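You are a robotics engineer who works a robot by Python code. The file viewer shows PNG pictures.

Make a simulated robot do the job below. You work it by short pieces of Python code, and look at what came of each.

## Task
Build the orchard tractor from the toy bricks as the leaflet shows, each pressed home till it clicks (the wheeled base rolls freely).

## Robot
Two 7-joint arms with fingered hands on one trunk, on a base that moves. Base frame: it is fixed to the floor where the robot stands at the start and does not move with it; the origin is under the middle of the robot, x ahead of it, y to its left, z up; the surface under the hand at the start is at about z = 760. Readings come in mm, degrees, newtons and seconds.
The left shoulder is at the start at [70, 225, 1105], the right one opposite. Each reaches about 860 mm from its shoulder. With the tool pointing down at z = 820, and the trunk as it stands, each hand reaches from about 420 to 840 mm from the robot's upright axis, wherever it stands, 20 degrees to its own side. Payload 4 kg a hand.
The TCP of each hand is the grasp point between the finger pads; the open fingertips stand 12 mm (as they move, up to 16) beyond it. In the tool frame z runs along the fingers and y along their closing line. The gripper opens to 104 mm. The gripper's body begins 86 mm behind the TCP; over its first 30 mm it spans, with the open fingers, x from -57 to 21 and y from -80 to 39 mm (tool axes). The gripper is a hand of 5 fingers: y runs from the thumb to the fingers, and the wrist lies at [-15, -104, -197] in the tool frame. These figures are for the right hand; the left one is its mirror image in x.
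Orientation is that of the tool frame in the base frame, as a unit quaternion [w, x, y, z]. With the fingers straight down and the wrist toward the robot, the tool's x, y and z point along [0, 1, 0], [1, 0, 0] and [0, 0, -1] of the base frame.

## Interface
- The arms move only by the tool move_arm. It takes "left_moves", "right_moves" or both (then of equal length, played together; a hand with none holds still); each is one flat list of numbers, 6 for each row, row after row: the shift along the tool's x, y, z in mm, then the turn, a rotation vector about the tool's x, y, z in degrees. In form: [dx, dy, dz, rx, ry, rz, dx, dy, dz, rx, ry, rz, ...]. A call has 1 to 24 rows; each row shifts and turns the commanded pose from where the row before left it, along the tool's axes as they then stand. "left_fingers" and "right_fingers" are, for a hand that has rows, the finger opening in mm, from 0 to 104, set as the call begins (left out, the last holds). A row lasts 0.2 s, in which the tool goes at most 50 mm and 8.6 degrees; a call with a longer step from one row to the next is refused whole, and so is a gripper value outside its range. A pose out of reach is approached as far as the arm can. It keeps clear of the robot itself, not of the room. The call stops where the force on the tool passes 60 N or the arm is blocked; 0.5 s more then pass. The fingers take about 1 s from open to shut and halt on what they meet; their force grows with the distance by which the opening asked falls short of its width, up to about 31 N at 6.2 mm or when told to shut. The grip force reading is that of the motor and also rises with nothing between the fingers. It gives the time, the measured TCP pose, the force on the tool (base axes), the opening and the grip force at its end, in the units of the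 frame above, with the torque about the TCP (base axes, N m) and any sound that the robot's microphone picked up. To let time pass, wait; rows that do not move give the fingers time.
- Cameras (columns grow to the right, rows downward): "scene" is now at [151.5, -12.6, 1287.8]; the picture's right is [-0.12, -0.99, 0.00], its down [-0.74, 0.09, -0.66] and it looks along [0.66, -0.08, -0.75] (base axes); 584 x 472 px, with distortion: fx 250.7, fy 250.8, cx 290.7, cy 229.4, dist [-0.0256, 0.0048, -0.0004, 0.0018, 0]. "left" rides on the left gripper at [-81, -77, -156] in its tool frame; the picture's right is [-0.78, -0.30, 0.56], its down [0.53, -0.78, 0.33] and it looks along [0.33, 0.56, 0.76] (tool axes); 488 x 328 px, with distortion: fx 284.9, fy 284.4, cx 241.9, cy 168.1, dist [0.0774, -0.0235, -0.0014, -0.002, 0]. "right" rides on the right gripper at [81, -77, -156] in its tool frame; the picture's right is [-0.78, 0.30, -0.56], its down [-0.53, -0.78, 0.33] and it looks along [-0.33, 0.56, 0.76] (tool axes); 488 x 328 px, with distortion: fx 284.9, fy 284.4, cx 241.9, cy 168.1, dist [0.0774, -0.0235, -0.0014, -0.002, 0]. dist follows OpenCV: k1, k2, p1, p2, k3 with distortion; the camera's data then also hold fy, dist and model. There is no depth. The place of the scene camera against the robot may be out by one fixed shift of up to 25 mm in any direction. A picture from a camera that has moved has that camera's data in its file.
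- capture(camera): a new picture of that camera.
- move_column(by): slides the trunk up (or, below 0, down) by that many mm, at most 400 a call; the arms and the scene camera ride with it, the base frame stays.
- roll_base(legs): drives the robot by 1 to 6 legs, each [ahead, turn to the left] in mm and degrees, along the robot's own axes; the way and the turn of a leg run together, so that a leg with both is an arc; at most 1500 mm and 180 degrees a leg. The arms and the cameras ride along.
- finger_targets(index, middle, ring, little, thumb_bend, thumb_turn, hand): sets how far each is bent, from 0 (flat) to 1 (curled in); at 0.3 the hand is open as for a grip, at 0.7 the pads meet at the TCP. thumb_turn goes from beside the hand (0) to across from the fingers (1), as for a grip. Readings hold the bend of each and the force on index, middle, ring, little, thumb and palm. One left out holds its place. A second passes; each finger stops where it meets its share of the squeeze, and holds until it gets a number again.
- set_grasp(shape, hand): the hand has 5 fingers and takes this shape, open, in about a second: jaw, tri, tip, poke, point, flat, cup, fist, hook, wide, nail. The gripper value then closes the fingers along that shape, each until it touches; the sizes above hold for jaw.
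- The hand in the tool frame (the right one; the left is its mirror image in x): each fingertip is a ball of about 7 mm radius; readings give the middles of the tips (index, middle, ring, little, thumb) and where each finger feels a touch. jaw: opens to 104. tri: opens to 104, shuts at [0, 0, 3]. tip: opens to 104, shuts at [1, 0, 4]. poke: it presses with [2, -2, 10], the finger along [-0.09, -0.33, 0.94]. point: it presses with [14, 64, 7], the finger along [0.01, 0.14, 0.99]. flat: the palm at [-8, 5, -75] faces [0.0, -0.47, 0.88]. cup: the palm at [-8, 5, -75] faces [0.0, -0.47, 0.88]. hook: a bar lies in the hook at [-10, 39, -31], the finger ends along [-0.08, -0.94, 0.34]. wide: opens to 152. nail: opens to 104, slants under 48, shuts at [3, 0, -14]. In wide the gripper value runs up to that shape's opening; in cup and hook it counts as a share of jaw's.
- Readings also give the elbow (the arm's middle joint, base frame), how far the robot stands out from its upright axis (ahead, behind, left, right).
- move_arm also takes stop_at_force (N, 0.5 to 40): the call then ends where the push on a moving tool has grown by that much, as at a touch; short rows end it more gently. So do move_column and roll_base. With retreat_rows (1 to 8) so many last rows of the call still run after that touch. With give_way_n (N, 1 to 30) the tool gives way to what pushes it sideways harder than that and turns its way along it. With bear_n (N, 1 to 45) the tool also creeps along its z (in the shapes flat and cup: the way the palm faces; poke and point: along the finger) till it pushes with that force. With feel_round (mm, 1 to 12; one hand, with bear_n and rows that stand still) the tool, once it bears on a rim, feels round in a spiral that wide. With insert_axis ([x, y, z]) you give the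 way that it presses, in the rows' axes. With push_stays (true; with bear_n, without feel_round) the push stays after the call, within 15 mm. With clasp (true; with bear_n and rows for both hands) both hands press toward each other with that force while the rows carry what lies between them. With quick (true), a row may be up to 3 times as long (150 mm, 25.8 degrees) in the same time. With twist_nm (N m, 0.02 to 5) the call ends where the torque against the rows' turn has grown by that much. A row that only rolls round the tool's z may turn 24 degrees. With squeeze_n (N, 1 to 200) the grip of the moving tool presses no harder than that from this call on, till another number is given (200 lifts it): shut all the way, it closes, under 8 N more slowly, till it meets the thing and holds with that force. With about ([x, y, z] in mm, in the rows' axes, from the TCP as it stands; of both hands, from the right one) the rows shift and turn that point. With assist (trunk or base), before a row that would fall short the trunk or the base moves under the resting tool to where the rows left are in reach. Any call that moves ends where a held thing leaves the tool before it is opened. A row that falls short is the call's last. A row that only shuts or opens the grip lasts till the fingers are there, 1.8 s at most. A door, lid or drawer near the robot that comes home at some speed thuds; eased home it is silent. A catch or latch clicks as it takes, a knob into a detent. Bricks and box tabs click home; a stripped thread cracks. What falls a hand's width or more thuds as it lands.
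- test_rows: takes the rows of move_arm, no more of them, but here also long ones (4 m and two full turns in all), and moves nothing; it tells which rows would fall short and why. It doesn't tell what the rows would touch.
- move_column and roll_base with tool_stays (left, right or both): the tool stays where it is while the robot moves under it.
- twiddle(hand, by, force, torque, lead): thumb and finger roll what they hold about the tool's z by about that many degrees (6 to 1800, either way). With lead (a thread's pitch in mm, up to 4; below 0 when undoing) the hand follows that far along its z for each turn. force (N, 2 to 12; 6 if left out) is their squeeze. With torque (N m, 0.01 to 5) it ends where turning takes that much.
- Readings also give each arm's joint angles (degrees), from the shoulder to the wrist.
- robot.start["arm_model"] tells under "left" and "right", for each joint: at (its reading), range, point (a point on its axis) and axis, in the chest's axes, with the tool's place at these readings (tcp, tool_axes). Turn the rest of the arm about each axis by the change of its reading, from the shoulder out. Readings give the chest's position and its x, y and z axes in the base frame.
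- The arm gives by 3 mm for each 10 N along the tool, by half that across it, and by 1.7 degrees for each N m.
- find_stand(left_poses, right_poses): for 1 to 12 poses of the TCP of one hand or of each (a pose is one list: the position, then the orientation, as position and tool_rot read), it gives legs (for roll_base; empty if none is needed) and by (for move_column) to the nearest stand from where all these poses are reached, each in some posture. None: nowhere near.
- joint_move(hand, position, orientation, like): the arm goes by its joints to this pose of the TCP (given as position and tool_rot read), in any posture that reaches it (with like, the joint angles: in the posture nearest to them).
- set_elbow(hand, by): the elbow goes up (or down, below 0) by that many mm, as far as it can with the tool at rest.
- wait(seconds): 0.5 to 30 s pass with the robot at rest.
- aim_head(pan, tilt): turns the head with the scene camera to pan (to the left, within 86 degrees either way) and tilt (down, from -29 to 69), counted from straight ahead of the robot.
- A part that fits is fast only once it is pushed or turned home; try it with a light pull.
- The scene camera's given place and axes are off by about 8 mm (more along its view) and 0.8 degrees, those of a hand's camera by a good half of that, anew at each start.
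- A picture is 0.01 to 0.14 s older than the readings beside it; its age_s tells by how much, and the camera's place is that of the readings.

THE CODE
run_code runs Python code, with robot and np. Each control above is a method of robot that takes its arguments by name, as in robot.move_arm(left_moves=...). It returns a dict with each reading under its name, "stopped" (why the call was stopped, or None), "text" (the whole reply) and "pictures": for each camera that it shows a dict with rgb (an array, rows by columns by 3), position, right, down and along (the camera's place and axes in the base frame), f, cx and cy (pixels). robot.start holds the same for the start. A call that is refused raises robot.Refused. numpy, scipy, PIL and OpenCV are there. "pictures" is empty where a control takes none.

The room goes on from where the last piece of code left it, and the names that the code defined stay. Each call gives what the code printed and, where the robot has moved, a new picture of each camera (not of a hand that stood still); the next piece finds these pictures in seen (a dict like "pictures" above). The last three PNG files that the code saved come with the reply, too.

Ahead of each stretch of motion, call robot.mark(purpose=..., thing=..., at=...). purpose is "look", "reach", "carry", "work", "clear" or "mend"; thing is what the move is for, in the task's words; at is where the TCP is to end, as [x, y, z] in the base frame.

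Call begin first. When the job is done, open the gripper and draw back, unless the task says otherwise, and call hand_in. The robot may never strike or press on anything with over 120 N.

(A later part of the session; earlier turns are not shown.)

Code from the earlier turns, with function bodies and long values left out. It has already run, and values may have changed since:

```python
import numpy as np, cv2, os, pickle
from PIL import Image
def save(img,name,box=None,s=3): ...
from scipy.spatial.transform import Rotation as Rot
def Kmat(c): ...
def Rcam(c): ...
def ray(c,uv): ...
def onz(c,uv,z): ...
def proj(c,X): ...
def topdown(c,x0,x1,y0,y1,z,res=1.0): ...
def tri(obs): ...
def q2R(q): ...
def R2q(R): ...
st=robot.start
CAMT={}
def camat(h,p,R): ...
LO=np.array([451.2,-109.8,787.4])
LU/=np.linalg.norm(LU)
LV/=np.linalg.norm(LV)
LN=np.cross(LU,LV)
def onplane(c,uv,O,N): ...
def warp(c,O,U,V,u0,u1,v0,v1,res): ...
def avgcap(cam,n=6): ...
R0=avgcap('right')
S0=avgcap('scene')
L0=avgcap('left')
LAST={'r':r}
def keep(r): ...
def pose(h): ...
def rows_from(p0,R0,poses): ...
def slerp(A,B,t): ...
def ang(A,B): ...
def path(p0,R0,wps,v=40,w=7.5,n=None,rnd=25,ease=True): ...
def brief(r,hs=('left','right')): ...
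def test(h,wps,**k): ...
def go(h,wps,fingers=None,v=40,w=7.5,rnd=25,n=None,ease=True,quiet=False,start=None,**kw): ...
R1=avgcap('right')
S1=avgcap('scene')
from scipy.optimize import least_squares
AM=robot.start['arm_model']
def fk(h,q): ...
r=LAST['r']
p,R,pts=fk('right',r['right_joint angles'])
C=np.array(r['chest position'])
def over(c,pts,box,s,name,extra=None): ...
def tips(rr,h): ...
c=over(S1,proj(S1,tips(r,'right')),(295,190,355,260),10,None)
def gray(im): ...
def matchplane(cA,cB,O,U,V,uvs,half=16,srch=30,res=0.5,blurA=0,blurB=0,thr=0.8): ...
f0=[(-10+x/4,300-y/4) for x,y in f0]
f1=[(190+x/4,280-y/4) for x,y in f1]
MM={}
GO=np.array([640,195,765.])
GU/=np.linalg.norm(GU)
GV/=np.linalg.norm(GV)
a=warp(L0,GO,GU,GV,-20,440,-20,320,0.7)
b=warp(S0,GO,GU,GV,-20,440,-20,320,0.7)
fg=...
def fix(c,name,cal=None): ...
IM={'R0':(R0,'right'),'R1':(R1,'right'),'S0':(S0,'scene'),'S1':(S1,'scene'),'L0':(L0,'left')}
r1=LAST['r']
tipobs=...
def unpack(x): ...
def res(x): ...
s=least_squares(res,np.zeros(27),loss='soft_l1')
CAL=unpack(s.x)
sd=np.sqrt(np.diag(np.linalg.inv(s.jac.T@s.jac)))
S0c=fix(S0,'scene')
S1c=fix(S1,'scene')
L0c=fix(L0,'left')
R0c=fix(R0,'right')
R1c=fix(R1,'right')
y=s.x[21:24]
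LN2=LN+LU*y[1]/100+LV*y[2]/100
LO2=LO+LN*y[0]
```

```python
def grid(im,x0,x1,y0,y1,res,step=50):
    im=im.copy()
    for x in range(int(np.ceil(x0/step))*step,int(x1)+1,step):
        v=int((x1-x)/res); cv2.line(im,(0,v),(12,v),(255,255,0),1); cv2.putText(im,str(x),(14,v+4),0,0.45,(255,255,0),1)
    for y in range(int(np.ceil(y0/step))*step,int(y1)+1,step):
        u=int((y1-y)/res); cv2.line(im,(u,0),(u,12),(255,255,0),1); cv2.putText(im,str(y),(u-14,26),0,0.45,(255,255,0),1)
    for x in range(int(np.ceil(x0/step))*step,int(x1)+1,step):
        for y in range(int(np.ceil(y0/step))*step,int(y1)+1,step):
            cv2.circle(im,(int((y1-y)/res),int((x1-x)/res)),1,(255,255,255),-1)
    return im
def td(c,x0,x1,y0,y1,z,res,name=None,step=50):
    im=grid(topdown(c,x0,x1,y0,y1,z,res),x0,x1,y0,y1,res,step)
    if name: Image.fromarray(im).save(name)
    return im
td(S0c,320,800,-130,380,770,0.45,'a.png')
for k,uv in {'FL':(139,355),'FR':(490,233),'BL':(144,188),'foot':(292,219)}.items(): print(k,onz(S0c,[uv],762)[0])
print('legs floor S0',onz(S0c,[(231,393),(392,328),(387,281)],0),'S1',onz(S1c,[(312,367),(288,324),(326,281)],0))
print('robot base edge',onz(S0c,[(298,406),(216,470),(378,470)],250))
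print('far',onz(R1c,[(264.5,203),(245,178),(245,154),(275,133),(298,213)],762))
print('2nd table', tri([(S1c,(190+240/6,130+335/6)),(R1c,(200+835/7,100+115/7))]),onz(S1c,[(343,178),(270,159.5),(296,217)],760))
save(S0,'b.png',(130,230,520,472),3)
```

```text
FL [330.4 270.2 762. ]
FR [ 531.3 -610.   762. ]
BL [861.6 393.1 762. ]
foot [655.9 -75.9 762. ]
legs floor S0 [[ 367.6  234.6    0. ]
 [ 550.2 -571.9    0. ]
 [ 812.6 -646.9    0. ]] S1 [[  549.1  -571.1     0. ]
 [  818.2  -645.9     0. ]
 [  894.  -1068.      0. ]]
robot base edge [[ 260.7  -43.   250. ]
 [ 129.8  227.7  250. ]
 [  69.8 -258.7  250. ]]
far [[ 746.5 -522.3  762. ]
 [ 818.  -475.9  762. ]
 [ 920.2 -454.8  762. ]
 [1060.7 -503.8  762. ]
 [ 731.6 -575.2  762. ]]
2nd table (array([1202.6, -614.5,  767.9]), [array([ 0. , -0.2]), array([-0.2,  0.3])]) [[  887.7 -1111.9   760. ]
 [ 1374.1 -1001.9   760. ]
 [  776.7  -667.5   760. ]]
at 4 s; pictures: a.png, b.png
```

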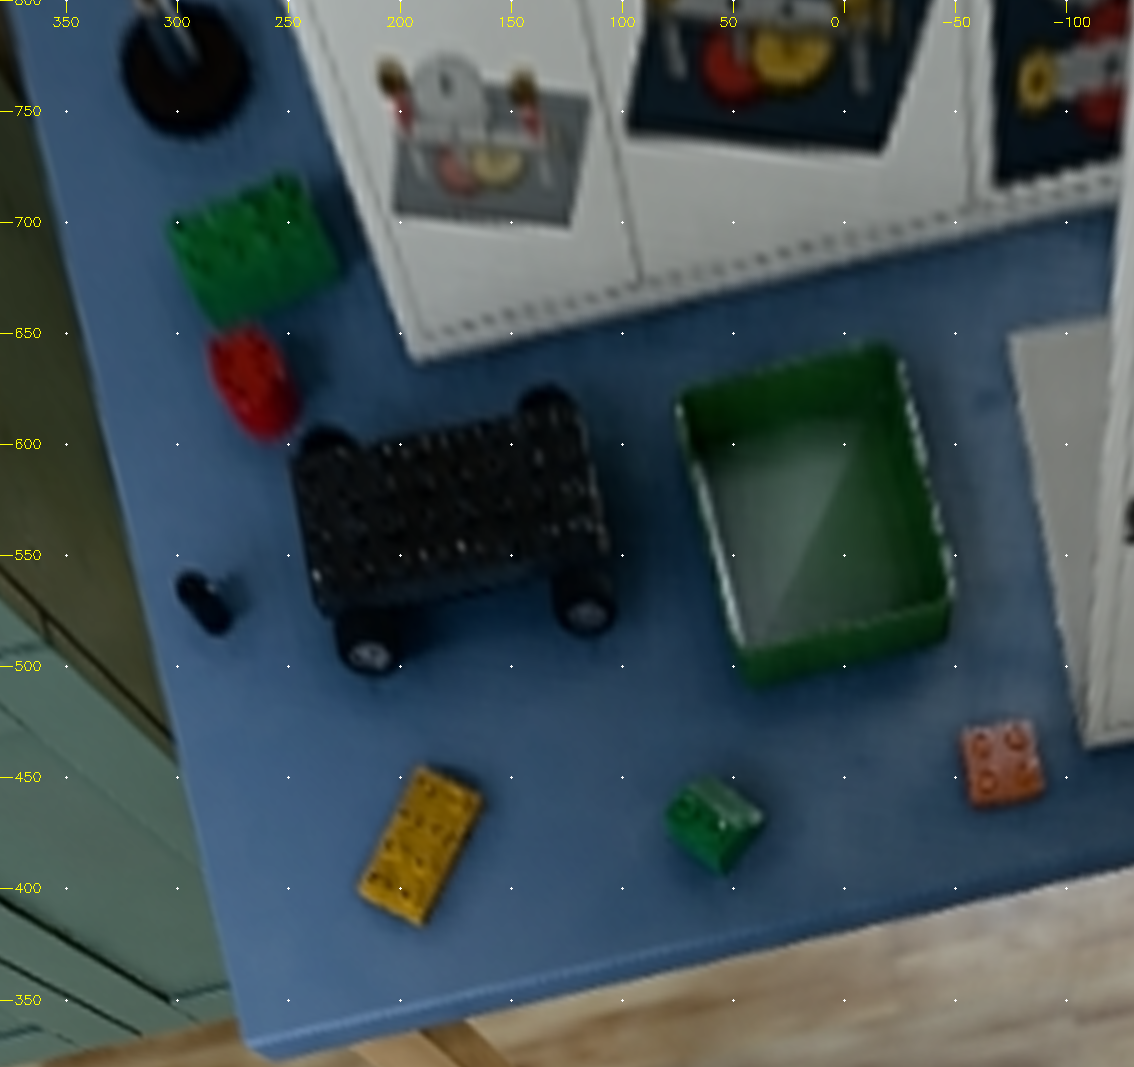

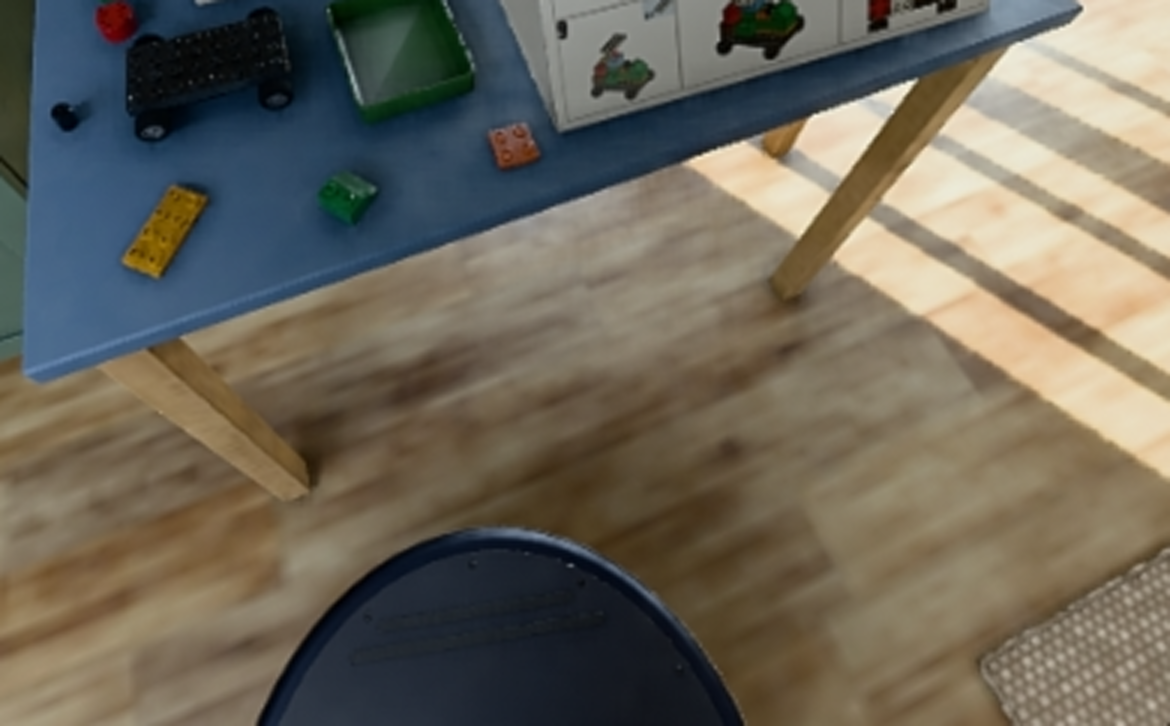

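```python
TO=np.array([330.4,270.2,0]); TH=np.radians(12.86); TV=np.array([np.cos(TH),np.sin(TH),0]); TU=np.array([np.sin(TH),-np.cos(TH),0])
def T(u,v,z=0): return TO+u*TU+v*TV+np.array([0,0,z])
def uv(p): p=np.array(p,float); return np.array([(p-TO)@TU,(p-TO)@TV,p[2]])
def Rz(d): return Rot.from_euler('z',d,degrees=True).as_matrix()
RD=np.array([[0,1,0],[1,0,0],[0,0,-1.]])
def Rdown(yaw): return Rz(yaw)@RD
# fast FK
def rod(a,t):
    K=np.array([[0,-a[2],a[1]],[a[2],0,-a[0]],[-a[1],a[0],0]]); return np.eye(3)+np.sin(t)*K+(1-np.cos(t))*K@K
AMn={h:(np.array(AM[h]['point']),np.array([np.array(a)/np.linalg.norm(a) for a in AM[h]['axis']]),np.array(AM[h]['at']),np.array(AM[h]['range']),np.array(AM[h]['tcp']),np.array(AM[h]['tool_axes']).T) for h in AM}
def fkj(h,q):
    Pn,A,at,rg,tcp,TA=AMn[h];R=np.eye(3);t=np.zeros(3);pts=[];ax=[]
    for i in range(7):
        pts.append(R@Pn[i]+t);ax.append(R@A[i]);Ri=rod(A[i],np.radians(q[i]-at[i]));t=R@(Pn[i]-Ri@Pn[i])+t;R=R@Ri
    p=R@tcp+t;pts=np.array(pts);ax=np.array(ax)
    J=np.vstack([np.cross(ax,p-pts).T,200*ax.T]); return p,R@TA,pts,J
def ik(h,p,R,stand,q0,it=80):
    x,y,hd,z=stand;B=Rz(hd);pl=B.T@(np.array(p)-[x,y,z]);Rl=B.T@R;q=np.array(q0,float);rg=AMn[h][3]
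    for i in range(it):
        a,A,pts,J=fkj(h,q);e=np.r_[pl-a,200*Rot.from_matrix(Rl@A.T).as_rotvec()]
        if np.linalg.norm(e)<0.3:break
        free=np.ones(7)
        for _ in range(3):
            Jf=J*free;dq=np.degrees(Jf.T@np.linalg.solve(Jf@Jf.T+100*np.eye(6),e))
            hit=((q<=rg[:,0])&(dq<0))|((q>=rg[:,1])&(dq>0))
            if not hit.any():break
            free[hit]=0
        dq*=min(1,15/max(np.abs(dq).max(),1e-9));q=np.clip(q+dq,rg[:,0],rg[:,1])
    return q,np.linalg.norm(e),pts@B.T+[x,y,z]
def leafdist(X):
    X=np.atleast_2d(X);out=[]
    for O,w in ((np.array([466.6,-111,765.]),420),(np.array([645.3,195.9,763.]),420)):
        Vv=TV*0.5+np.array([0,0,.866]);Uu=np.array([0.18,-0.984,0]) if O[0]<500 else TU
        d=X-O;a=np.clip(d@Uu,0,w);b=np.clip(d@Vv,0,300);out.append(np.linalg.norm(d-a[:,None]*Uu-b[:,None]*Vv,axis=1))
    return np.min(out,0)
def clear(pts,p):
    seg=np.vstack([np.linspace(pts[1],pts[3],12),np.linspace(pts[3],pts[5],16),np.linspace(pts[5],p,8)[:4]])
    return leafdist(seg).min()
def scan(h,p,R,stand):
    out=[]
    for sw in (0,25,50,75,100):
        q,e,pts=ik(h,p,R,stand,[50,sw,-10,80,40,-80,20])
        if e<1: out.append((round(clear(pts,p)),np.round(q).astype(int).tolist(),np.round(uv(pts[3])).astype(int).tolist()))
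    return sorted(out,key=lambda k:-k[0])
for su,sv,hd,z in [(500,-240,28,1105),(500,-240,28,1250),(480,-230,30,1200)]:
    s_=(*T(su,sv)[:2],hd,z);print('STAND',su,sv,s_)
    for nm,h,p,yaw in [('veh','right',T(100,195,810),13),('veh2','right',T(190,195,850),13),('white','right',T(834,409,768),60),('white','right',T(834,409,768),13),('g22','right',T(859,227,775),103),('blue','right',T(869,77,775),103),('deep','right',T(700,400,775),90),('deep','right',T(700,400,775),13),
       ('veh','left',T(147,195,810),13),('yp','left',[420,190,768],65),('g24','left',[682,265,775],18),('op','left',[455,-72,768],8),('op','left',[455,-72,768],98),('sl','left',[425,58,775],55)]:
        o=scan(h,p,Rdown(yaw),s_);print(' ',nm,h,yaw,len(o),o[0] if o else None,o[-1] if o else None)
```

```text
STAND 500 -240 (np.float64(207.7047394771708), np.float64(-270.67509930226504), 28, 1105)
  veh right 13 0 None None
  veh2 right 13 5 (88, [90, -18, -101, 73, 58, -91, 109], [504, 153, 1104]) (37, [67, -18, -77, 73, 25, -106, 91], [508, 131, 991])
  white right 60 5 (131, [65, 75, -83, 75, 117, -43, -48], [977, 60, 1064]) (75, [22, 43, 11, 75, 63, -82, -48], [891, 49, 890])
  white right 13 5 (87, [58, 78, -77, 94, 55, -43, 47], [987, 43, 1063]) (49, [13, 38, 11, 94, 32, -76, 8], [880, 14, 860])
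  g22 right 103 5 (152, [93, 95, -116, 95, 129, -62, -93], [1020, -37, 1096]) (130, [-5, 46, 30, 95, 84, -107, -80], [934, -53, 881])
  blue right 103 5 (108, [-31, 31, 54, 117, 88, -114, -83], [912, -192, 864]) (108, [102, 125, -121, 117, 112, -71, -90], [1014, -203, 1059])
  deep right 90 5 (72, [68, 62, -80, 75, 116, -56, -63], [929, 115, 1042]) (21, [33, 36, -4, 75, 68, -92, -62], [842, 94, 891])
  deep right 13 5 (27, [55, 65, -69, 103, 41, -61, 62], [944, 91, 1020]) (9, [19, 31, -4, 103, 19, -84, 23], [832, 38, 843])
  veh left 13 5 (214, [19, 28, -11, 119, 31, -90, 10], [87, -164, 834]) (214, [60, 63, -73, 119, 47, -60, 47], [-49, -162, 1025])
  yp left 65 5 (271, [-4, 28, -7, 135, -1, -103, 52], [117, -271, 812]) (271, [55, 70, -84, 135, 26, -90, 108], [-57, -207, 1031])
  g24 left 18 5 (94, [39, 20, -17, 79, 27, -75, 2], [104, -58, 875]) (94, [58, 41, -62, 79, 51, -57, 26], [9, -67, 976])
  op left 8 0 None None
  op left 98 0 None None
  sl left 55 0 None None
STAND 500 -240 (np.float64(207.7047394771708), np.float64(-270.67509930226504), 28, 1250)
  veh right 13 0 None None
  veh2 right 13 5 (128, [38, -23, -62, 61, -13, -91, 77], [509, 31, 1021]) (108, [55, -18, -86, 61, 17, -90, 95], [515, 98, 1075])
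  white right 60 5 (115, [50, 61, -84, 55, 136, -34, -73], [933, 92, 1139]) (62, [21, 37, 6, 55, 65, -66, -65], [861, 47, 1012])
  white right 13 5 (79, [55, 66, -95, 76, 39, -24, 66], [948, 84, 1161]) (31, [9, 32, 7, 76, 28, -54, 3], [851, -6, 977])
  g22 right 103 5 (147, [84, 75, -141, 78, 164, -44, -126], [978, 62, 1225]) (129, [-7, 43, 17, 78, 79, -90, -97], [921, -63, 1010])
  blue right 103 5 (108, [-37, 33, 35, 100, 82, -89, -100], [922, -209, 1025]) (108, [89, 99, -147, 100, 142, -36, -122], [1026, -67, 1234])
  deep right 90 5 (73, [57, 50, -86, 55, 128, -47, -83], [881, 133, 1128]) (11, [31, 34, -15, 55, 73, -73, -78], [830, 86, 1021])
  deep right 13 5 (35, [52, 56, -87, 86, 27, -44, 77], [910, 109, 1127]) (12, [19, 42, -32, 86, 21, -55, 44], [881, 36, 1018])
  veh left 13 5 (214, [6, 24, -13, 104, 24, -67, 4], [123, -215, 952]) (214, [58, 56, -94, 104, 28, -42, 62], [-33, -135, 1142])
  yp left 65 5 (271, [-15, 19, -7, 116, -13, -75, 54], [179, -316, 942]) (271, [52, 59, -104, 116, 11, -76, 122], [-37, -166, 1131])
  g24 left 18 5 (94, [33, 15, -16, 60, 25, -53, -5], [135, -68, 993]) (94, [56, 34, -81, 60, 52, -33, 29], [38, -46, 1096])
  op left 8 5 (124, [-18, 17, -38, 123, -12, -63, 24], [202, -336, 943]) (124, [55, 33, -120, 123, -3, -75, 99], [47, -54, 1075])
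  op left 98 3 (71, [-11, -8, -42, 103, -51, -110, 99], [336, -259, 929]) (71, [-8, -6, -45, 103, -47, -112, 101], [321, -251, 925])
  sl left 55 5 (177, [-20, 16, -25, 124, -26, -79, 58], [208, -342, 943]) (177, [48, 45, -108, 124, 5, -93, 124], [5, -117, 1080])
STAND 480 -230 (np.float64(213.0025166239313), np.float64(-248.951067510186), 30, 1200)
  veh right 13 0 None None
  veh2 right 13 5 (115, [30, -23, -52, 76, -24, -99, 66], [491, 16, 949]) (53, [63, -11, -89, 76, 27, -99, 101], [510, 151, 1055])
  white right 60 5 (118, [61, 72, -96, 65, 141, -33, -72], [939, 92, 1140]) (60, [14, 41, 13, 65, 66, -72, -60], [863, 44, 968])
  white right 13 5 (77, [58, 76, -94, 86, 44, -26, 60], [952, 75, 1147]) (31, [4, 36, 15, 86, 32, -61, 3], [852, -5, 937])
  g22 right 103 5 (147, [102, 89, -147, 85, 146, -51, -114], [984, 19, 1187]) (123, [-14, 44, 29, 85, 82, -97, -94], [910, -64, 970])
  blue right 103 5 (108, [-41, 30, 48, 105, 84, -98, -99], [894, -208, 980]) (108, [111, 128, -139, 105, 108, -66, -102], [982, -183, 1116])
  deep right 90 5 (77, [64, 62, -93, 67, 131, -46, -80], [897, 135, 1122]) (10, [24, 36, -2, 68, 69, -83, -73], [823, 81, 965])
  deep right 13 5 (29, [55, 66, -86, 97, 31, -46, 75], [919, 108, 1114]) (10, [9, 42, -14, 97, 23, -64, 36], [866, 24, 960])
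  veh left 13 5 (214, [10, 24, -17, 112, 23, -76, 8], [99, -201, 904]) (214, [58, 56, -87, 112, 32, -51, 57], [-56, -142, 1092])
  yp left 65 5 (271, [-12, 21, -12, 125, -12, -86, 54], [147, -308, 894]) (271, [51, 60, -97, 125, 14, -85, 117], [-60, -176, 1084])
  g24 left 18 5 (94, [33, 15, -19, 71, 23, -62, 0], [112, -71, 942]) (94, [56, 36, -74, 71, 47, -44, 32], [6, -56, 1050])
  op left 8 5 (124, [-13, 18, -46, 130, -14, -75, 27], [178, -312, 887]) (124, [49, 32, -109, 130, 0, -83, 89], [30, -70, 1006])
  op left 98 3 (71, [-12, -13, -47, 108, -58, -115, 92], [345, -254, 886]) (71, [-13, -14, -46, 108, -59, -114, 92], [350, -257, 888])
  sl left 55 5 (177, [-15, 18, -33, 132, -26, -91, 58], [177, -321, 890]) (177, [47, 43, -102, 132, 7, -102, 119], [-11, -115, 1024])
at 4 s; pictures: none, as the robot has not moved
```

```python
def feas(h,p,R,stand):
    out=[]
    for q0 in ([50,0,-10,80,40,-80,20],[60,0,-90,70,20,-90,90],[50,60,-60,80,60,-60,0]):
        q,e,pts=ik(h,p,R,stand,q0,it=40)
        if e<1:
            rg=AMn[h][3]; out.append((round(clear(pts,p)),int(np.min(np.minimum(q-rg[:,0],rg[:,1]-q))),int(q[3])))
    return max(out,key=lambda k:min(k[0]/5,k[1])) if out else None
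cases=[('v163','right',T(163,195,805),13),('v163b','right',T(163,195,805),103),('white','right',T(834,409,768),60),('g24','right',T(830,320,775),50),('deep','right',T(700,400,775),80),('vL','left',T(110,195,800),13),('yp','left',[420,190,768],65),('op','left',[455,-72,768],8),('sl','left',[425,58,775],-35)]
print([c[0] for c in cases])
for su,sv,hd,z in [(480,-230,30,1220),(480,-230,38,1220),(450,-230,30,1220),(450,-230,38,1220),(450,-200,34,1250),(480,-200,38,1270),(500,-230,45,1220),(420,-230,25,1220)]:
    s_=(*T(su,sv)[:2],hd,z); print((su,sv,hd,z),[feas(h,p,Rdown(y),s_) for n,h,p,y in cases])
```

```text
['v163', 'v163b', 'white', 'g24', 'deep', 'vL', 'yp', 'op', 'sl']
(480, -230, 30, 1220) [(83, 5, 60), (30, 21, 67), (108, 48, 61), (102, 48, 89), (51, 59, 70), (213, 38, 105), (271, 22, 121), (124, 16, 127), (243, 21, 122)]
(480, -230, 38, 1220) [(61, 13, 69), (37, 32, 77), (115, 24, 65), (98, 52, 91), (96, 20, 75), (213, 44, 99), (271, 27, 116), (124, 20, 123), (243, 26, 117)]
(450, -230, 30, 1220) [(64, 11, 69), (34, 26, 74), (91, 44, 56), (96, 31, 85), (39, 55, 67), (213, 35, 108), (271, 21, 122), (124, 18, 125), (243, 20, 123)]
(450, -230, 38, 1220) [(48, 15, 78), (41, 37, 83), (100, 19, 60), (92, 52, 87), (92, 13, 72), (213, 42, 101), (271, 25, 118), (124, 22, 121), (243, 24, 119)]
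(450, -200, 34, 1250) [(62, 12, 72), (48, 30, 80), (106, 28, 61), (96, 35, 87), (67, 47, 73), (213, 37, 106), (271, 24, 119), (124, 22, 121), (243, 23, 120)]
(480, -200, 38, 1270) [(62, 12, 64), (52, 29, 74), (122, 20, 64), (100, 54, 89), (86, 44, 75), (213, 45, 98), (271, 30, 113), (124, 25, 118), (243, 30, 113)]
(500, -230, 45, 1220) [(45, 16, 71), (42, 39, 80), (131, 59, 70), (98, 47, 95), (94, 32, 80), (213, 48, 91), (271, 32, 111), (124, 23, 120), (243, 32, 111)]
(420, -230, 25, 1220) [(69, 11, 73), (35, 25, 75), (66, 43, 45), (91, 42, 79), (57, 28, 59), (213, 30, 113), (271, 17, 126), (124, 19, 124), (243, 16, 127)]
at 4 s; pictures: none, as the robot has not moved
```

```python
def family(h,p,R,stand):
    sols=[]
    for q0 in ([50,0,-10,80,40,-80,20],[60,0,-90,70,20,-90,90],[50,60,-60,80,60,-60,0]):
        q,e,pts=ik(h,p,R,stand,q0,it=40)
        if e<1: break
    else: return []
    rg=AMn[h][3]; sols=[(q,pts)]
    for sg in (1,-1):
        qq=q.copy();prev=None
        for k in range(16):
            J=fkj(h,qq)[3];nv=np.linalg.svd(J)[2][-1]
            if prev is None: nv=nv*sg
            elif nv@prev<0: nv=-nv
            prev=nv;q2=qq+nv*14
            if (q2<rg[:,0]).any() or (q2>rg[:,1]).any():break
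            qq,e,pts=ik(h,p,R,stand,q2,it=6)
            if e>1:break
            sols.append((qq,pts))
    return sorted([(int(pts[3][2]),round(clear(pts,p)),int(q[1]),int(q[3]),int(q[5])) for q,pts in sols])
def summ(f):
    if not f: return None
    return [f[0],f[len(f)//2],f[-1]]
for su,sv,hd,z in [(470,-200,45,1300),(450,-200,38,1300),(480,-290,45,1220),(480,-260,55,1300)]:
    s_=(*T(su,sv)[:2],hd,z); print((su,sv,hd,z))
    for n,h,p,y in cases[:5]: print('   ',n,summ(family(h,p,Rdown(y),s_)))
```

```text
(470, -200, 45, 1300)
    v163 [(1004, 130, -16, 70, -83), (1073, 57, -1, 70, -91), (1238, 174, -18, 70, -64)]
    v163b [(989, 48, -8, 79, -65), (1113, 39, 18, 79, -34), (1253, 101, 1, 79, -11)]
    white [(1015, 10, 26, 57, -81), (1087, 76, 27, 57, -87), (1191, 118, 72, 57, -31)]
    g24 [(978, 10, 9, 82, -89), (1081, 75, 34, 82, -46), (1219, 93, 67, 82, -13)]
    deep [(993, 10, 14, 71, -91), (1086, 69, 9, 71, -95), (1210, 120, 75, 71, -26)]
(450, -200, 38, 1300)
    v163 [(1007, 139, -18, 68, -81), (1076, 68, -5, 68, -89), (1220, 159, -20, 68, -68)]
    v163b [(994, 54, -10, 76, -66), (1143, 48, 11, 76, -28), (1254, 99, -5, 76, -8)]
    white [(1026, 11, 27, 51, -80), (1098, 75, 24, 51, -83), (1183, 110, 70, 51, -34)]
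    g24 [(982, 11, 12, 79, -85), (1074, 36, 13, 79, -93), (1214, 92, 74, 79, -14)]
    deep [(1001, 10, 17, 66, -87), (1098, 34, 52, 66, -51), (1207, 115, 69, 66, -28)]
(480, -290, 45, 1220)
    v163 [(950, 142, -17, 71, -86), (1049, 69, 3, 71, -90), (1225, 173, -12, 71, -59)]
    v163b [(944, 50, -6, 74, -75), (1086, 17, 20, 74, -38), (1232, 85, 5, 74, -4)]
    white [(985, 10, 37, 48, -81), (1055, 67, 59, 48, -56), (1147, 93, 43, 48, -68)]
    g24 [(921, 11, 21, 81, -90), (1026, 9, 18, 81, -97), (1176, 58, 36, 81, -74)]
    deep [(958, 11, 25, 61, -93), (1068, 19, 62, 61, -55), (1168, 84, 73, 61, -36)]
(480, -260, 55, 1300)
    v163 [(999, 135, -7, 73, -83), (1077, 68, 11, 73, -89), (1241, 177, -2, 73, -63)]
    v163b [(990, 53, 0, 78, -66), (1120, 35, 30, 78, -32), (1251, 97, 17, 78, -7)]
    white [(1052, 12, 37, 39, -76), (1086, 32, 47, 39, -60), (1166, 87, 67, 39, -42)]
    g24 [(992, 10, 17, 72, -84), (1059, 13, 26, 72, -93), (1207, 84, 60, 72, -20)]
    deep [(1015, 9, 23, 58, -89), (1086, 54, 23, 58, -92), (1195, 103, 73, 58, -35)]
at 4 s; pictures: none, as the robot has not moved
```

```python
for z in (1103,1200):
    s_=(0,0,0,z)
    for n,p,y in [('pick long',[420,190,775],-25),('pick across',[420,190,775],65),('hover',[420,190,840],-25),('place long',T(179,195,805),-77),('place across',T(179,195,805),13)]:
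        print(z,n,summ(family('left',p,Rdown(y),s_)))
t=test('left',[([450,180,900],Rdown(-20)),([420,190,830],Rdown(-25)),([420,190,775],Rdown(-25)),(T(179,195,850),Rdown(-77)),(T(179,195,805),Rdown(-77))])
```

```text
1103 pick long [(774, 304, -4, 132, -101), (957, 304, 61, 132, -64), (1154, 304, 55, 132, -41)]
1103 pick across [(783, 272, -10, 122, -114), (793, 272, -18, 122, -107), (793, 272, -18, 122, -107)]
1103 hover [(784, 334, 4, 137, -112), (1003, 334, 65, 137, -69), (1184, 334, 59, 137, -42)]
1103 place long [(849, 154, 1, 86, -109), (988, 154, 41, 86, -64), (1182, 154, 32, 86, -30)]
1103 place across [(810, 212, -7, 107, -96), (958, 212, 35, 107, -90), (1236, 212, 16, 107, -47)]
1200 pick long [(871, 304, 2, 121, -79), (1017, 304, 56, 121, -53), (1195, 304, 47, 121, -40)]
1200 pick across [(870, 272, -1, 112, -105), (874, 272, -8, 112, -100), (884, 272, -16, 112, -93)]
1200 hover [(870, 334, -4, 129, -94), (1042, 334, 59, 129, -60), (1234, 334, 52, 129, -40)]
1200 place long [(923, 154, 1, 78, -97), (1004, 154, 32, 78, -66), (1202, 154, 31, 78, -26)]
1200 place across [(887, 212, -2, 99, -81), (1011, 212, 33, 99, -80), (1238, 212, 18, 99, -51)]
every row is in reach
left fingertips at the last pose, as now bent (base frame): [[567.0, 83.0, 802.0], [584.0, 86.0, 801.0], [600.0, 89.0, 805.0], [614.0, 95.0, 824.0], [546.0, 199.0, 803.0]]
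at 4 s; pictures: scene
```

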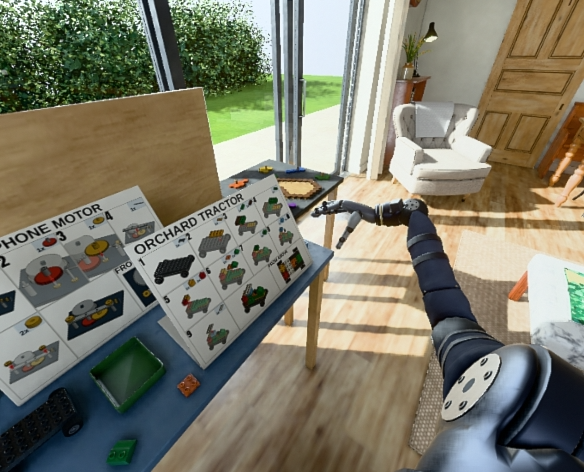

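```python
robot.mark(purpose="reach",thing="yellow plate (step 2)",at=[420,190,770])
keep(robot.aim_head(pan=20,tilt=52))
keep(robot.move_column(by=100))
r=keep(robot.set_grasp(shape='tri',hand='left')); brief(r); print(r['left_fingertips'],r['left_bend'])
```

```text
t 8.1 stopped: None | base [-1.2, -1.4, 0.0] chest z 1204.9
  left [596.8, 125.5, 1126.5] [0.0, 0.707, 0.707, 0.0] F [-0.4, 0.4, 0.5] T [-0.04, 0.02, -0.03] gap 102.4 grip 0.0 ff [0.0, 0.0, 0.1, 0.0, 0.0, 0.1] J [65.4, 14.8, -30.2, 98.8, 28.5, -115.1, 35.0]
  right [510.0, -531.5, 1003.4] [-0.094, 0.624, 0.663, 0.403] F [-0.4, -0.2, -0.7] T [0.06, -0.01, -0.02] gap 103.8 grip 0.2 ff [0.0, 0.1, 0.0, 0.1, 0.0, 0.0] J [10.1, 44.0, 38.2, 75.5, 94.7, -77.2, -22.2]
[[-8.4, 58.4, 3.4], [8.8, 59.6, 4.2], [25.2, -7.3, -51.6], [36.8, -8.7, -56.0], [0.1, -59.0, 2.4]] [0.31, 0.3, 0.93, 0.92, 0.3, 0.97]
at 8 s; pictures: scene, right, left
```

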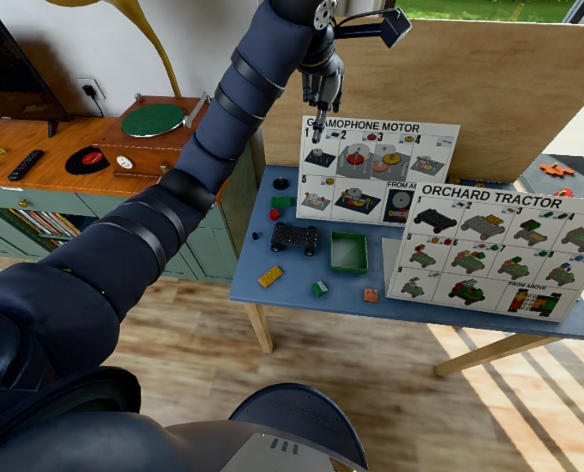

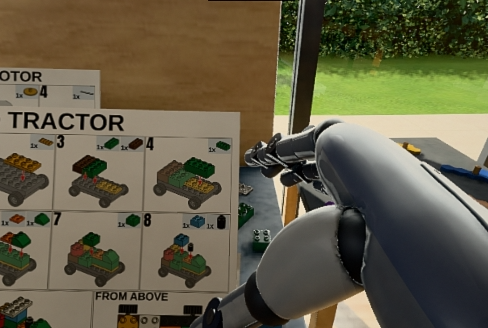

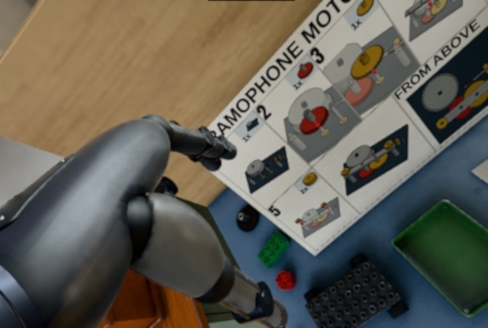

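```python
V={}
def snap(name,cam,n=5):
    c=avgcap(cam,n); V[name]=(c,cam,LAST['r']); return fix(c,cam)
V.update({'R0':(R0,'right',st),'R1':(R1,'right',r1),'S0':(S0,'scene',st),'S1':(S1,'scene',r1),'L0':(L0,'left',st)})
snap('L1','left');snap('R2','right');snap('S2','scene')
robot.mark(purpose="reach",thing="yellow plate (step 2)",at=[420,190,850])
r=go('left',[([440,180,930],Rdown(-18)),([420,190,850],Rdown(-25))],fingers=80)
print(r['left_fingertips'],r['left_elbow'])
c=snap('L2','left'); save(c,'a.png',None,3)
```

```text
t 10.6 stopped: None | base [-1.2, -1.4, 0.0] chest z 1204.9
  left [420.8, 191.8, 852.4] [0.0, 0.844, 0.537, 0.0] F [0.7, -0.3, 0.1] T [0.0, -0.01, 0.03] gap 79.4 grip 0.1 ff [0.1, 0.0, 0.0, 0.0, 0.0, 0.0] J [19.4, 58.1, -43.3, 130.4, 34.2, -63.7, 34.9]
  >> left joints allow a turn about the tool's z of: [220.0, -60.0]
[[-8.8, 47.2, 4.3], [9.1, 47.1, 3.9], [25.2, -6.8, -54.9], [37.0, -8.3, -61.9], [0.4, -48.1, 3.1]] [144.1, 498.9, 1037.8]
at 11 s; pictures: scene, left, a.png
```

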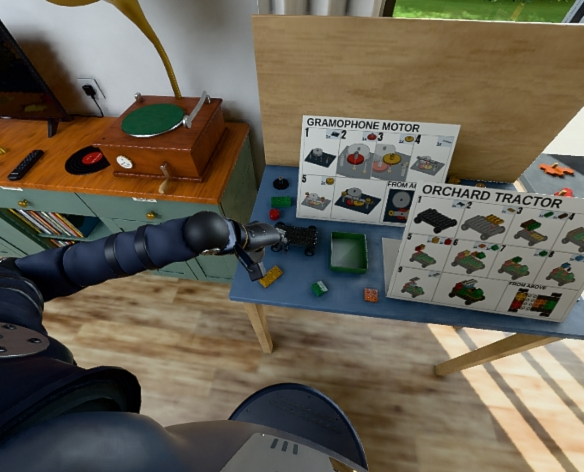

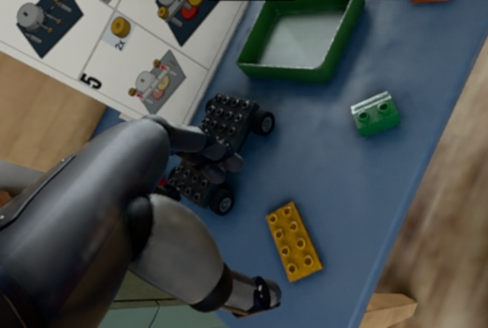

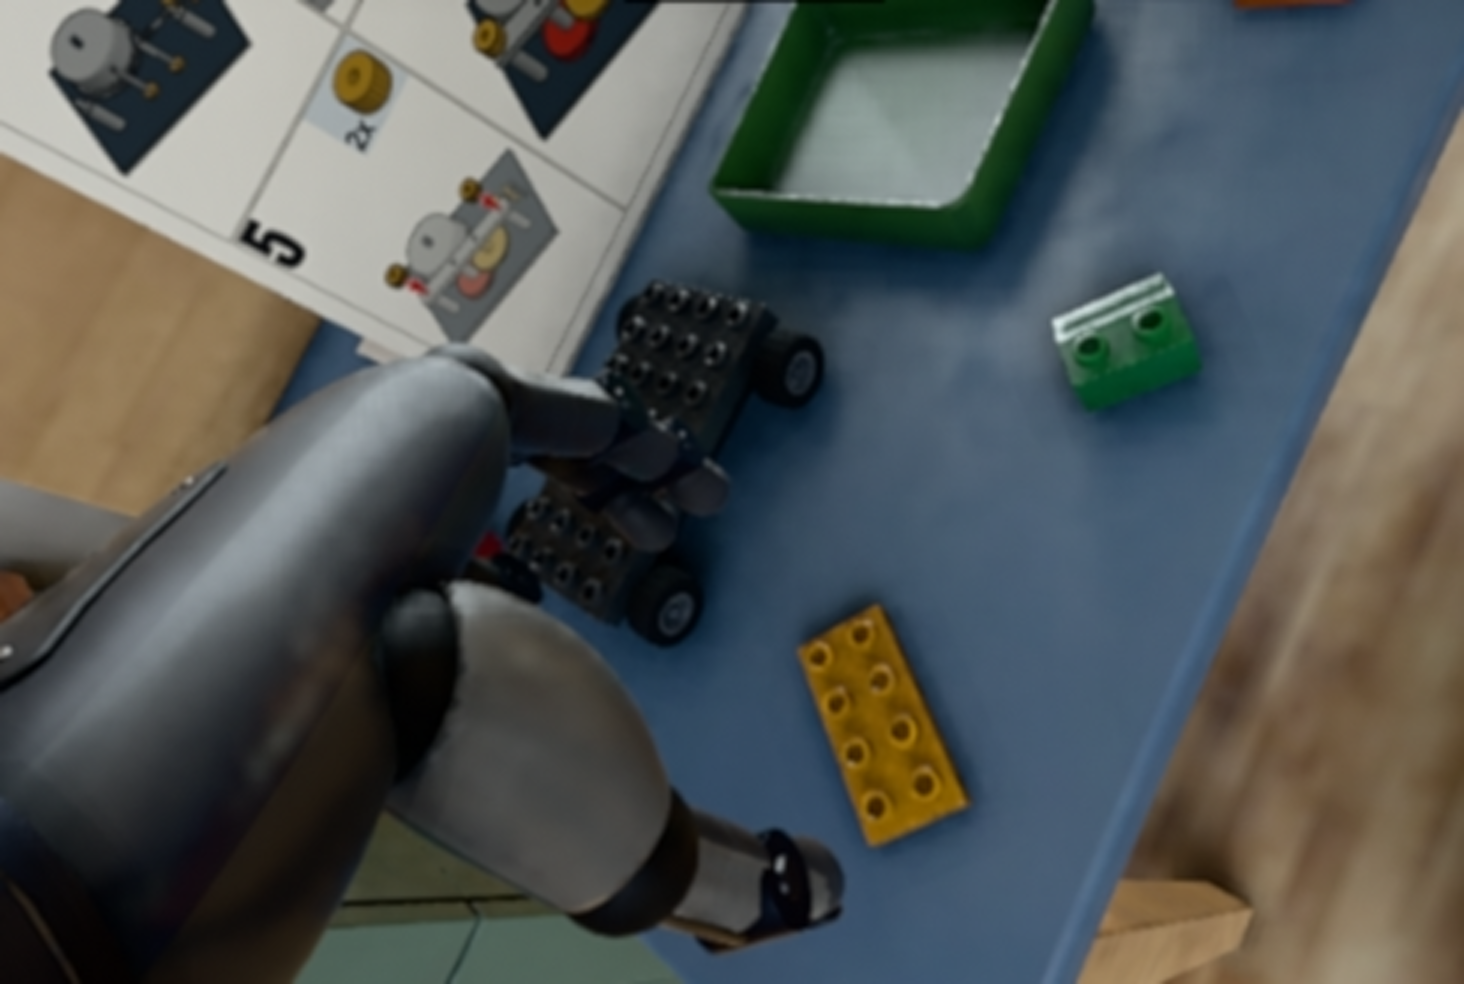

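```python
def zoom(c,box,s,name=None,gain=1.0,gam=1.0,ticks=True):
    x0,y0,x1,y1=box; im=np.asarray(c['rgb'])[y0:y1,x0:x1].astype(np.float32)/255
    im=cv2.resize(im,None,fx=s,fy=s,interpolation=cv2.INTER_CUBIC); im=(np.clip(im*gain,0,1)**gam*255).astype(np.uint8)
    if ticks:
        for u in range((x0//10+1)*10,x1,10):
            X=int((u-x0+.5)*s); cv2.line(im,(X,0),(X,6),(255,255,0),1); cv2.putText(im,str(u),(X-12,18),0,0.38,(255,255,0),1)
        for v in range((y0//10+1)*10,y1,10):
            Y=int((v-y0+.5)*s); cv2.line(im,(0,Y),(6,Y),(255,255,0),1); cv2.putText(im,str(v),(8,Y+4),0,0.38,(255,255,0),1)
    if name: Image.fromarray(im).save(name)
    return im
L2=V['L2'][0]
zoom(L2,(250,190,340,290),10,'a.png')
zoom(L2,(160,85,285,220),8,'b.png',gain=1.6,gam=0.7)
zoom(V['L1'][0],(250,220,410,328),7,'c.png',gain=1.6,gam=0.7)
```

```text
at 11 s; pictures: a.png, b.png, c.png
```

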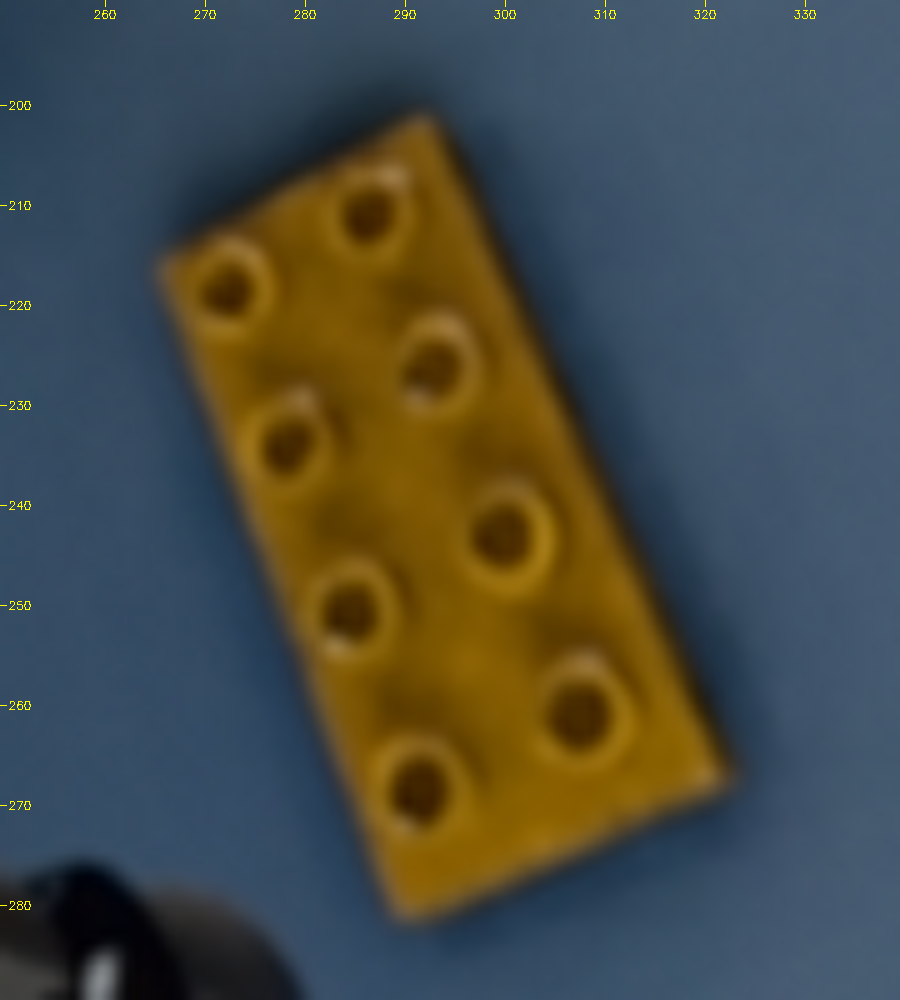

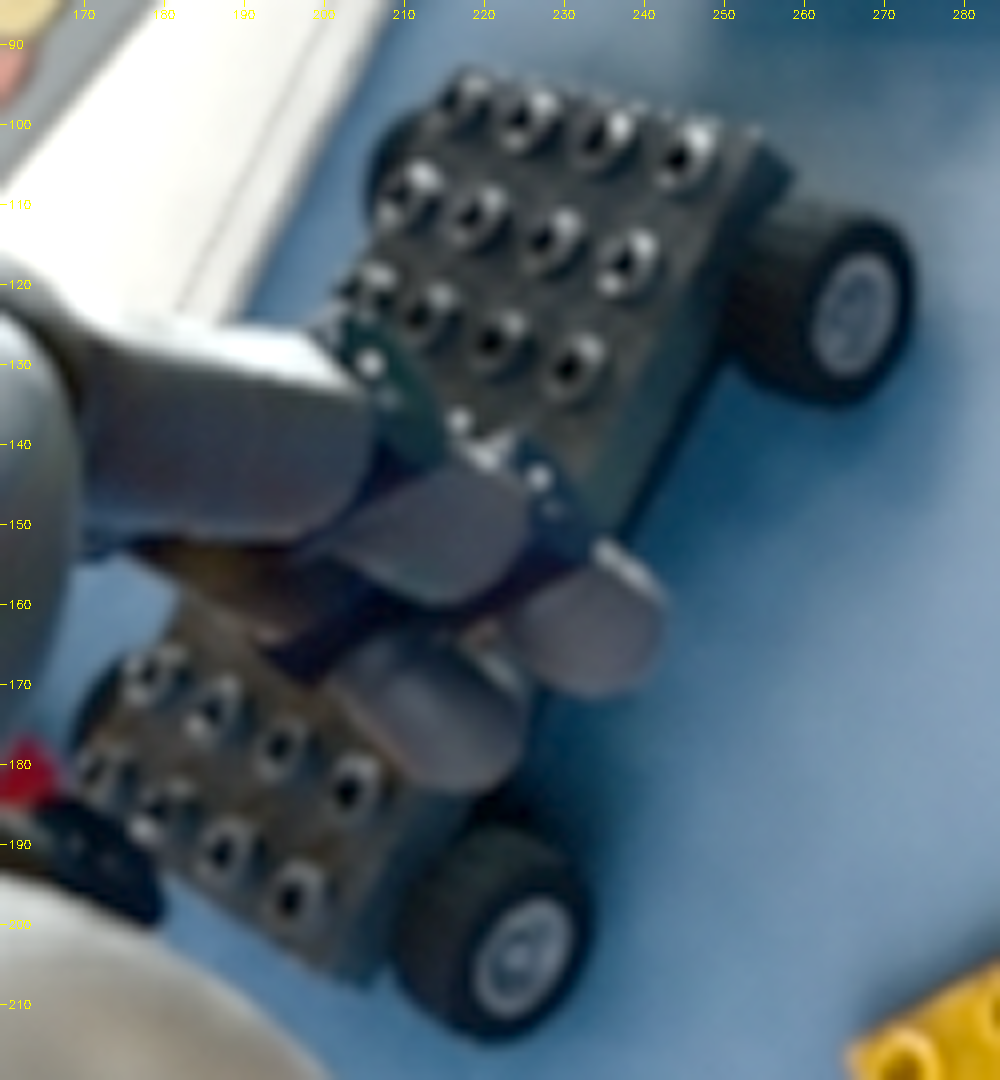

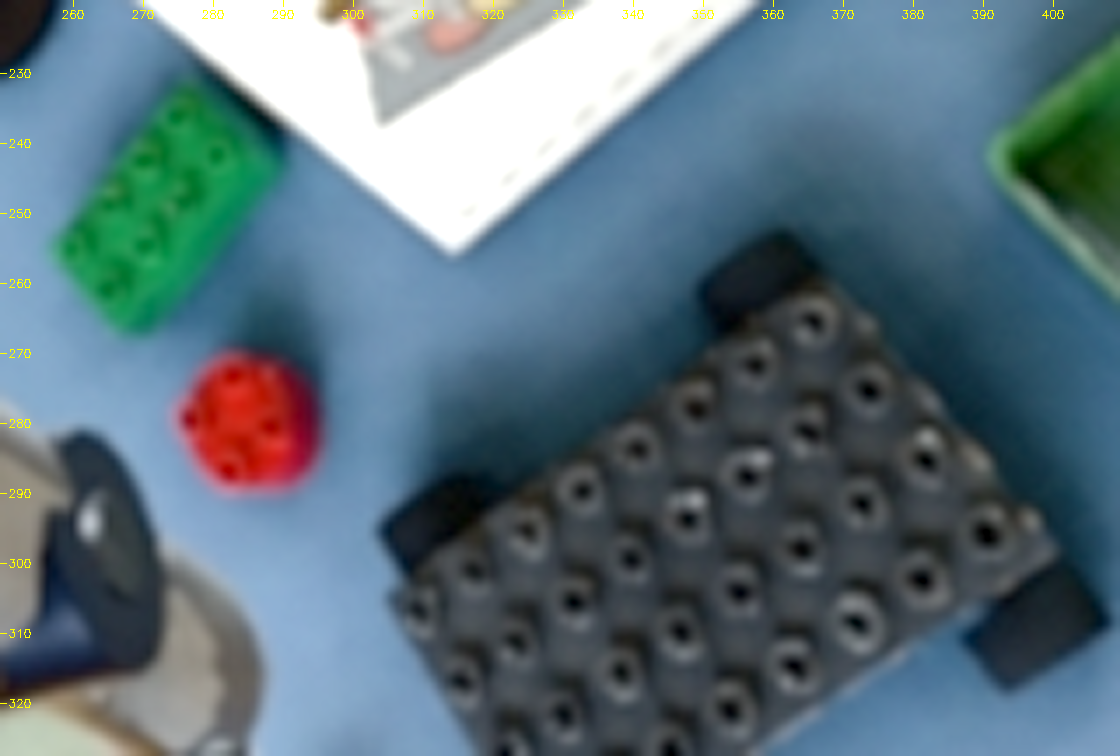

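```python
from scipy import ndimage as ndi
def blobmap(c,sig,ch=None):
    im=np.asarray(c['rgb']).astype(float); g=im.max(2) if ch is None else im[...,ch]
    g=np.log(g+12)
    return ndi.gaussian_laplace(g,sig)*sig*sig
def peak(B,uv,rad=2.5):
    u,v=uv; H,W=B.shape
    if not(3<u<W-4 and 3<v<H-4): return None
    du=np.arange(-rad,rad+.01,.1); UU,VV=np.meshgrid(u+du,v+du)
    x0=int(max(u-rad-6,0));y0=int(max(v-rad-6,0)); sub=B[y0:int(v+rad+8),x0:int(u+rad+8)]
    val=ndi.map_coordinates(sub,[VV-y0,UU-x0],order=3,mode='nearest'); i,j=np.unravel_index(val.argmax(),val.shape)
    if i in(0,len(du)-1) or j in (0,len(du)-1): return None
    return np.array([UU[i,j],VV[i,j]]),val[i,j]
def lat(cr,pitch=16.): cr=np.array(cr,float).reshape(-1,2); return np.c_[(cr[:,0]-3.5)*pitch,(cr[:,1]-1.5)*pitch,np.zeros(len(cr))]
def place(x,L): return np.array(L)@Rz(x[3]).T+np.array(x[:3])
def homog(seeds,allpts):
    H,_=cv2.findHomography(np.array([s[0] for s in seeds],float),np.array([s[1] for s in seeds],float)); return cv2.perspectiveTransform(np.array(allpts,float).reshape(-1,1,2),H).reshape(-1,2)
def detect(c,ids,pred,sig,rad=2.0,thr=0.05):
    B=blobmap(c,sig);o=[]
    for i,p in zip(ids,pred):
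        k=peak(B,p,rad)
        if k is not None and k[1]>thr:o.append((i,k[0],k[1]))
    return o
OBS={}
ids=[(c,r_) for c in(0,1,5,6,7) for r_ in range(4) if (c,r_) not in [(5,3),(0,3)]]
OBS['L2','veh']=detect(L2,ids,homog([((7,0),(245,104)),((7,3),(217,97.5)),((0,0),(195.7,197)),((1,3),(177.5,169)),((5,0),(230.3,130.3))],ids),1.3)
ids=[(c,r_) for c in range(8) for r_ in range(4)]
L1=V['L1'][0]
OBS['L1','veh']=detect(L1,ids,homog([((7,3),(365.8,265.6)),((7,0),(390.7,296)),((0,3),(309.6,306.6)),((3,0),(354,321)),((0,2),(316,316.7))],ids),1.3)
OBS['L0','veh']=detect(L0,ids,homog([((7,3),(1044/3-.33,779/3-.33)),((7,0),(1130/3-.33,888/3-.33)),((1,3),(872/3-.33,910/3-.33)),((4,0),(1027/3-.33,962/3-.33))],ids),1.5)
ids8=[(c,r_) for c in range(4) for r_ in range(2)]
OBS['L2','yp']=detect(L2,ids8,homog([((0,0),(307.5,261)),((0,1),(291.6,268.6)),((3,0),(286.2,211)),((3,1),(272.2,218.4))],ids8),2.0)
print({k:len(v) for k,v in OBS.items()})
def lat2(cr,nx,ny,pitch=16.): cr=np.array(cr,float).reshape(-1,2); return np.c_[(cr[:,0]-(nx-1)/2)*pitch,(cr[:,1]-(ny-1)/2)*pitch,np.zeros(len(cr))]
def fitone(c,obs,nx,ny,x0,fixz=None,pitch=16.):
    L=lat2([o[0] for o in obs],nx,ny,pitch);U=np.array([o[1] for o in obs])
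    def f(x):
        x=x.copy()
        if fixz is not None:x[2]=fixz
        return (proj(c,place(x,L))-U).ravel()
    s=least_squares(f,np.array(x0,float),loss='soft_l1',f_scale=0.3);x=s.x
    if fixz is not None:x[2]=fixz
    return x,np.sqrt(np.mean(s.fun**2))
np.set_printoptions(precision=2)
for k in('L0','L1','L2'): print(k,fitone(fix(V[k][0],'left'),OBS[k,'veh'],8,4,[553,170,795,-77]))
print(fitone(fix(L2,'left'),OBS['L2','yp'],4,2,[420,190,772,-25]))
for k in ('L0','L1','L2'):
    c,_,rr=V[k];R=q2R(rr['left_tool_rot']);print(R.T@(np.array(c['position'])-rr['left_position']),ang((Rcam(c)@R),CAMT['left'][1]))
```

```text
{('L2', 'veh'): 18, ('L1', 'veh'): 28, ('L0', 'veh'): 25, ('L2', 'yp'): 8}
L0 (array([557.25, 171.98, 796.  , -79.34]), np.float64(0.17071851808004432))
L1 (array([557.02, 172.18, 795.64, -79.34]), np.float64(0.15754811011015663))
L2 (array([555.95, 171.79, 796.42, -79.35]), np.float64(0.18415884153673337))
(array([422.46, 193.83, 769.67, -26.34]), np.float64(0.11102656987931288))
[ -80.   -77.6 -155.5] 4.099640323438084e-15
[ -79.8  -77.1 -154.7] 0.15272069638524893
[ -81.16  -78.18 -154.9 ] 0.05920963596810297
at 11 s; pictures: none, as the robot has not moved
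```

```python
def orth(M):
    U_,_,V_=np.linalg.svd(M); return U_@V_
def mount(h):
    ps=[];Ms=[]
    for k,(c,cam,rr) in V.items():
        if cam==h:
            R=q2R(rr[h+'_tool_rot']);ps.append(R.T@(np.array(c['position'])-rr[h+'_position']));Ms.append(Rcam(c)@R)
    return np.mean(ps,0),orth(np.mean(Ms,0)),np.std(ps,0)
print(mount('left'),mount('right'))
Ml=orth((mount('left')[1]+np.diag([-1,1,1])@mount('right')[1]@np.diag([-1,1,1]))/2)
MNT={'left':(np.array([-80.7,-77.4,-155.4]),Ml),'right':(np.array([80.7,-77.4,-155.4]),np.diag([-1,1,1])@Ml@np.diag([-1,1,1]))}
def toolof(c,h):
    R=orth(Rcam(c)).T@MNT[h][1]; return np.array(c['position'])-R@MNT[h][0],R
def pose(h):
    return toolof(robot.capture(camera=h)['pictures'][h],h)
def yawof(R): return np.degrees(np.arctan2(R[1,1],R[0,1]))
def tilt(R): return np.degrees(np.arctan2(R[:2,2],-R[2,2]))
p,R=pose('left');print(p,yawof(R),tilt(R))
robot.mark(purpose="reach",thing="yellow plate (step 2)",at=[422,193.5,771])
Rg=Rdown(-26.3)
r=go('left',[([422,193.6,780],Rg)],v=25)
c=snap('L3','left'); p,R=pose('left');print(p,yawof(R),tilt(R)); zoom(c,(180,130,340,320),5,'a.png')
```

```text
(array([ -80.32,  -77.63, -155.03]), array([[-0.78, -0.3 ,  0.56],
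       [ 0.53, -0.78,  0.33],
       [ 0.33,  0.56,  0.76]]), array([0.6 , 0.44, 0.34])) (array([  80.71,  -77.48, -155.5 ]), array([[-0.78,  0.3 , -0.56],
       [-0.54, -0.78,  0.33],
       [-0.33,  0.56,  0.76]]), array([0.67, 0.04, 0.66]))
[419.92 192.06 852.  ] -25.030829895589985 [0.02 0.11]
t 11.8 stopped: None | base [-1.2, -1.4, 0.0] chest z 1204.9
  left [421.0, 193.3, 778.7] [-0.001, 0.85, 0.527, -0.002] F [-0.3, 1.0, -0.4] T [-0.01, 0.01, -0.02] gap 79.4 grip 0.0 ff [0.0, 0.1, 0.1, 0.0, 0.0, 0.0] J [13.8, 54.7, -46.8, 120.9, 27.7, -53.5, 31.7]
  >> left joints allow a turn about the tool's z of: [220.0, -110.0]
[420.61 193.81 779.17] -26.354560478193047 [-0.25  0.02]
at 12 s; pictures: scene, left, a.png
```

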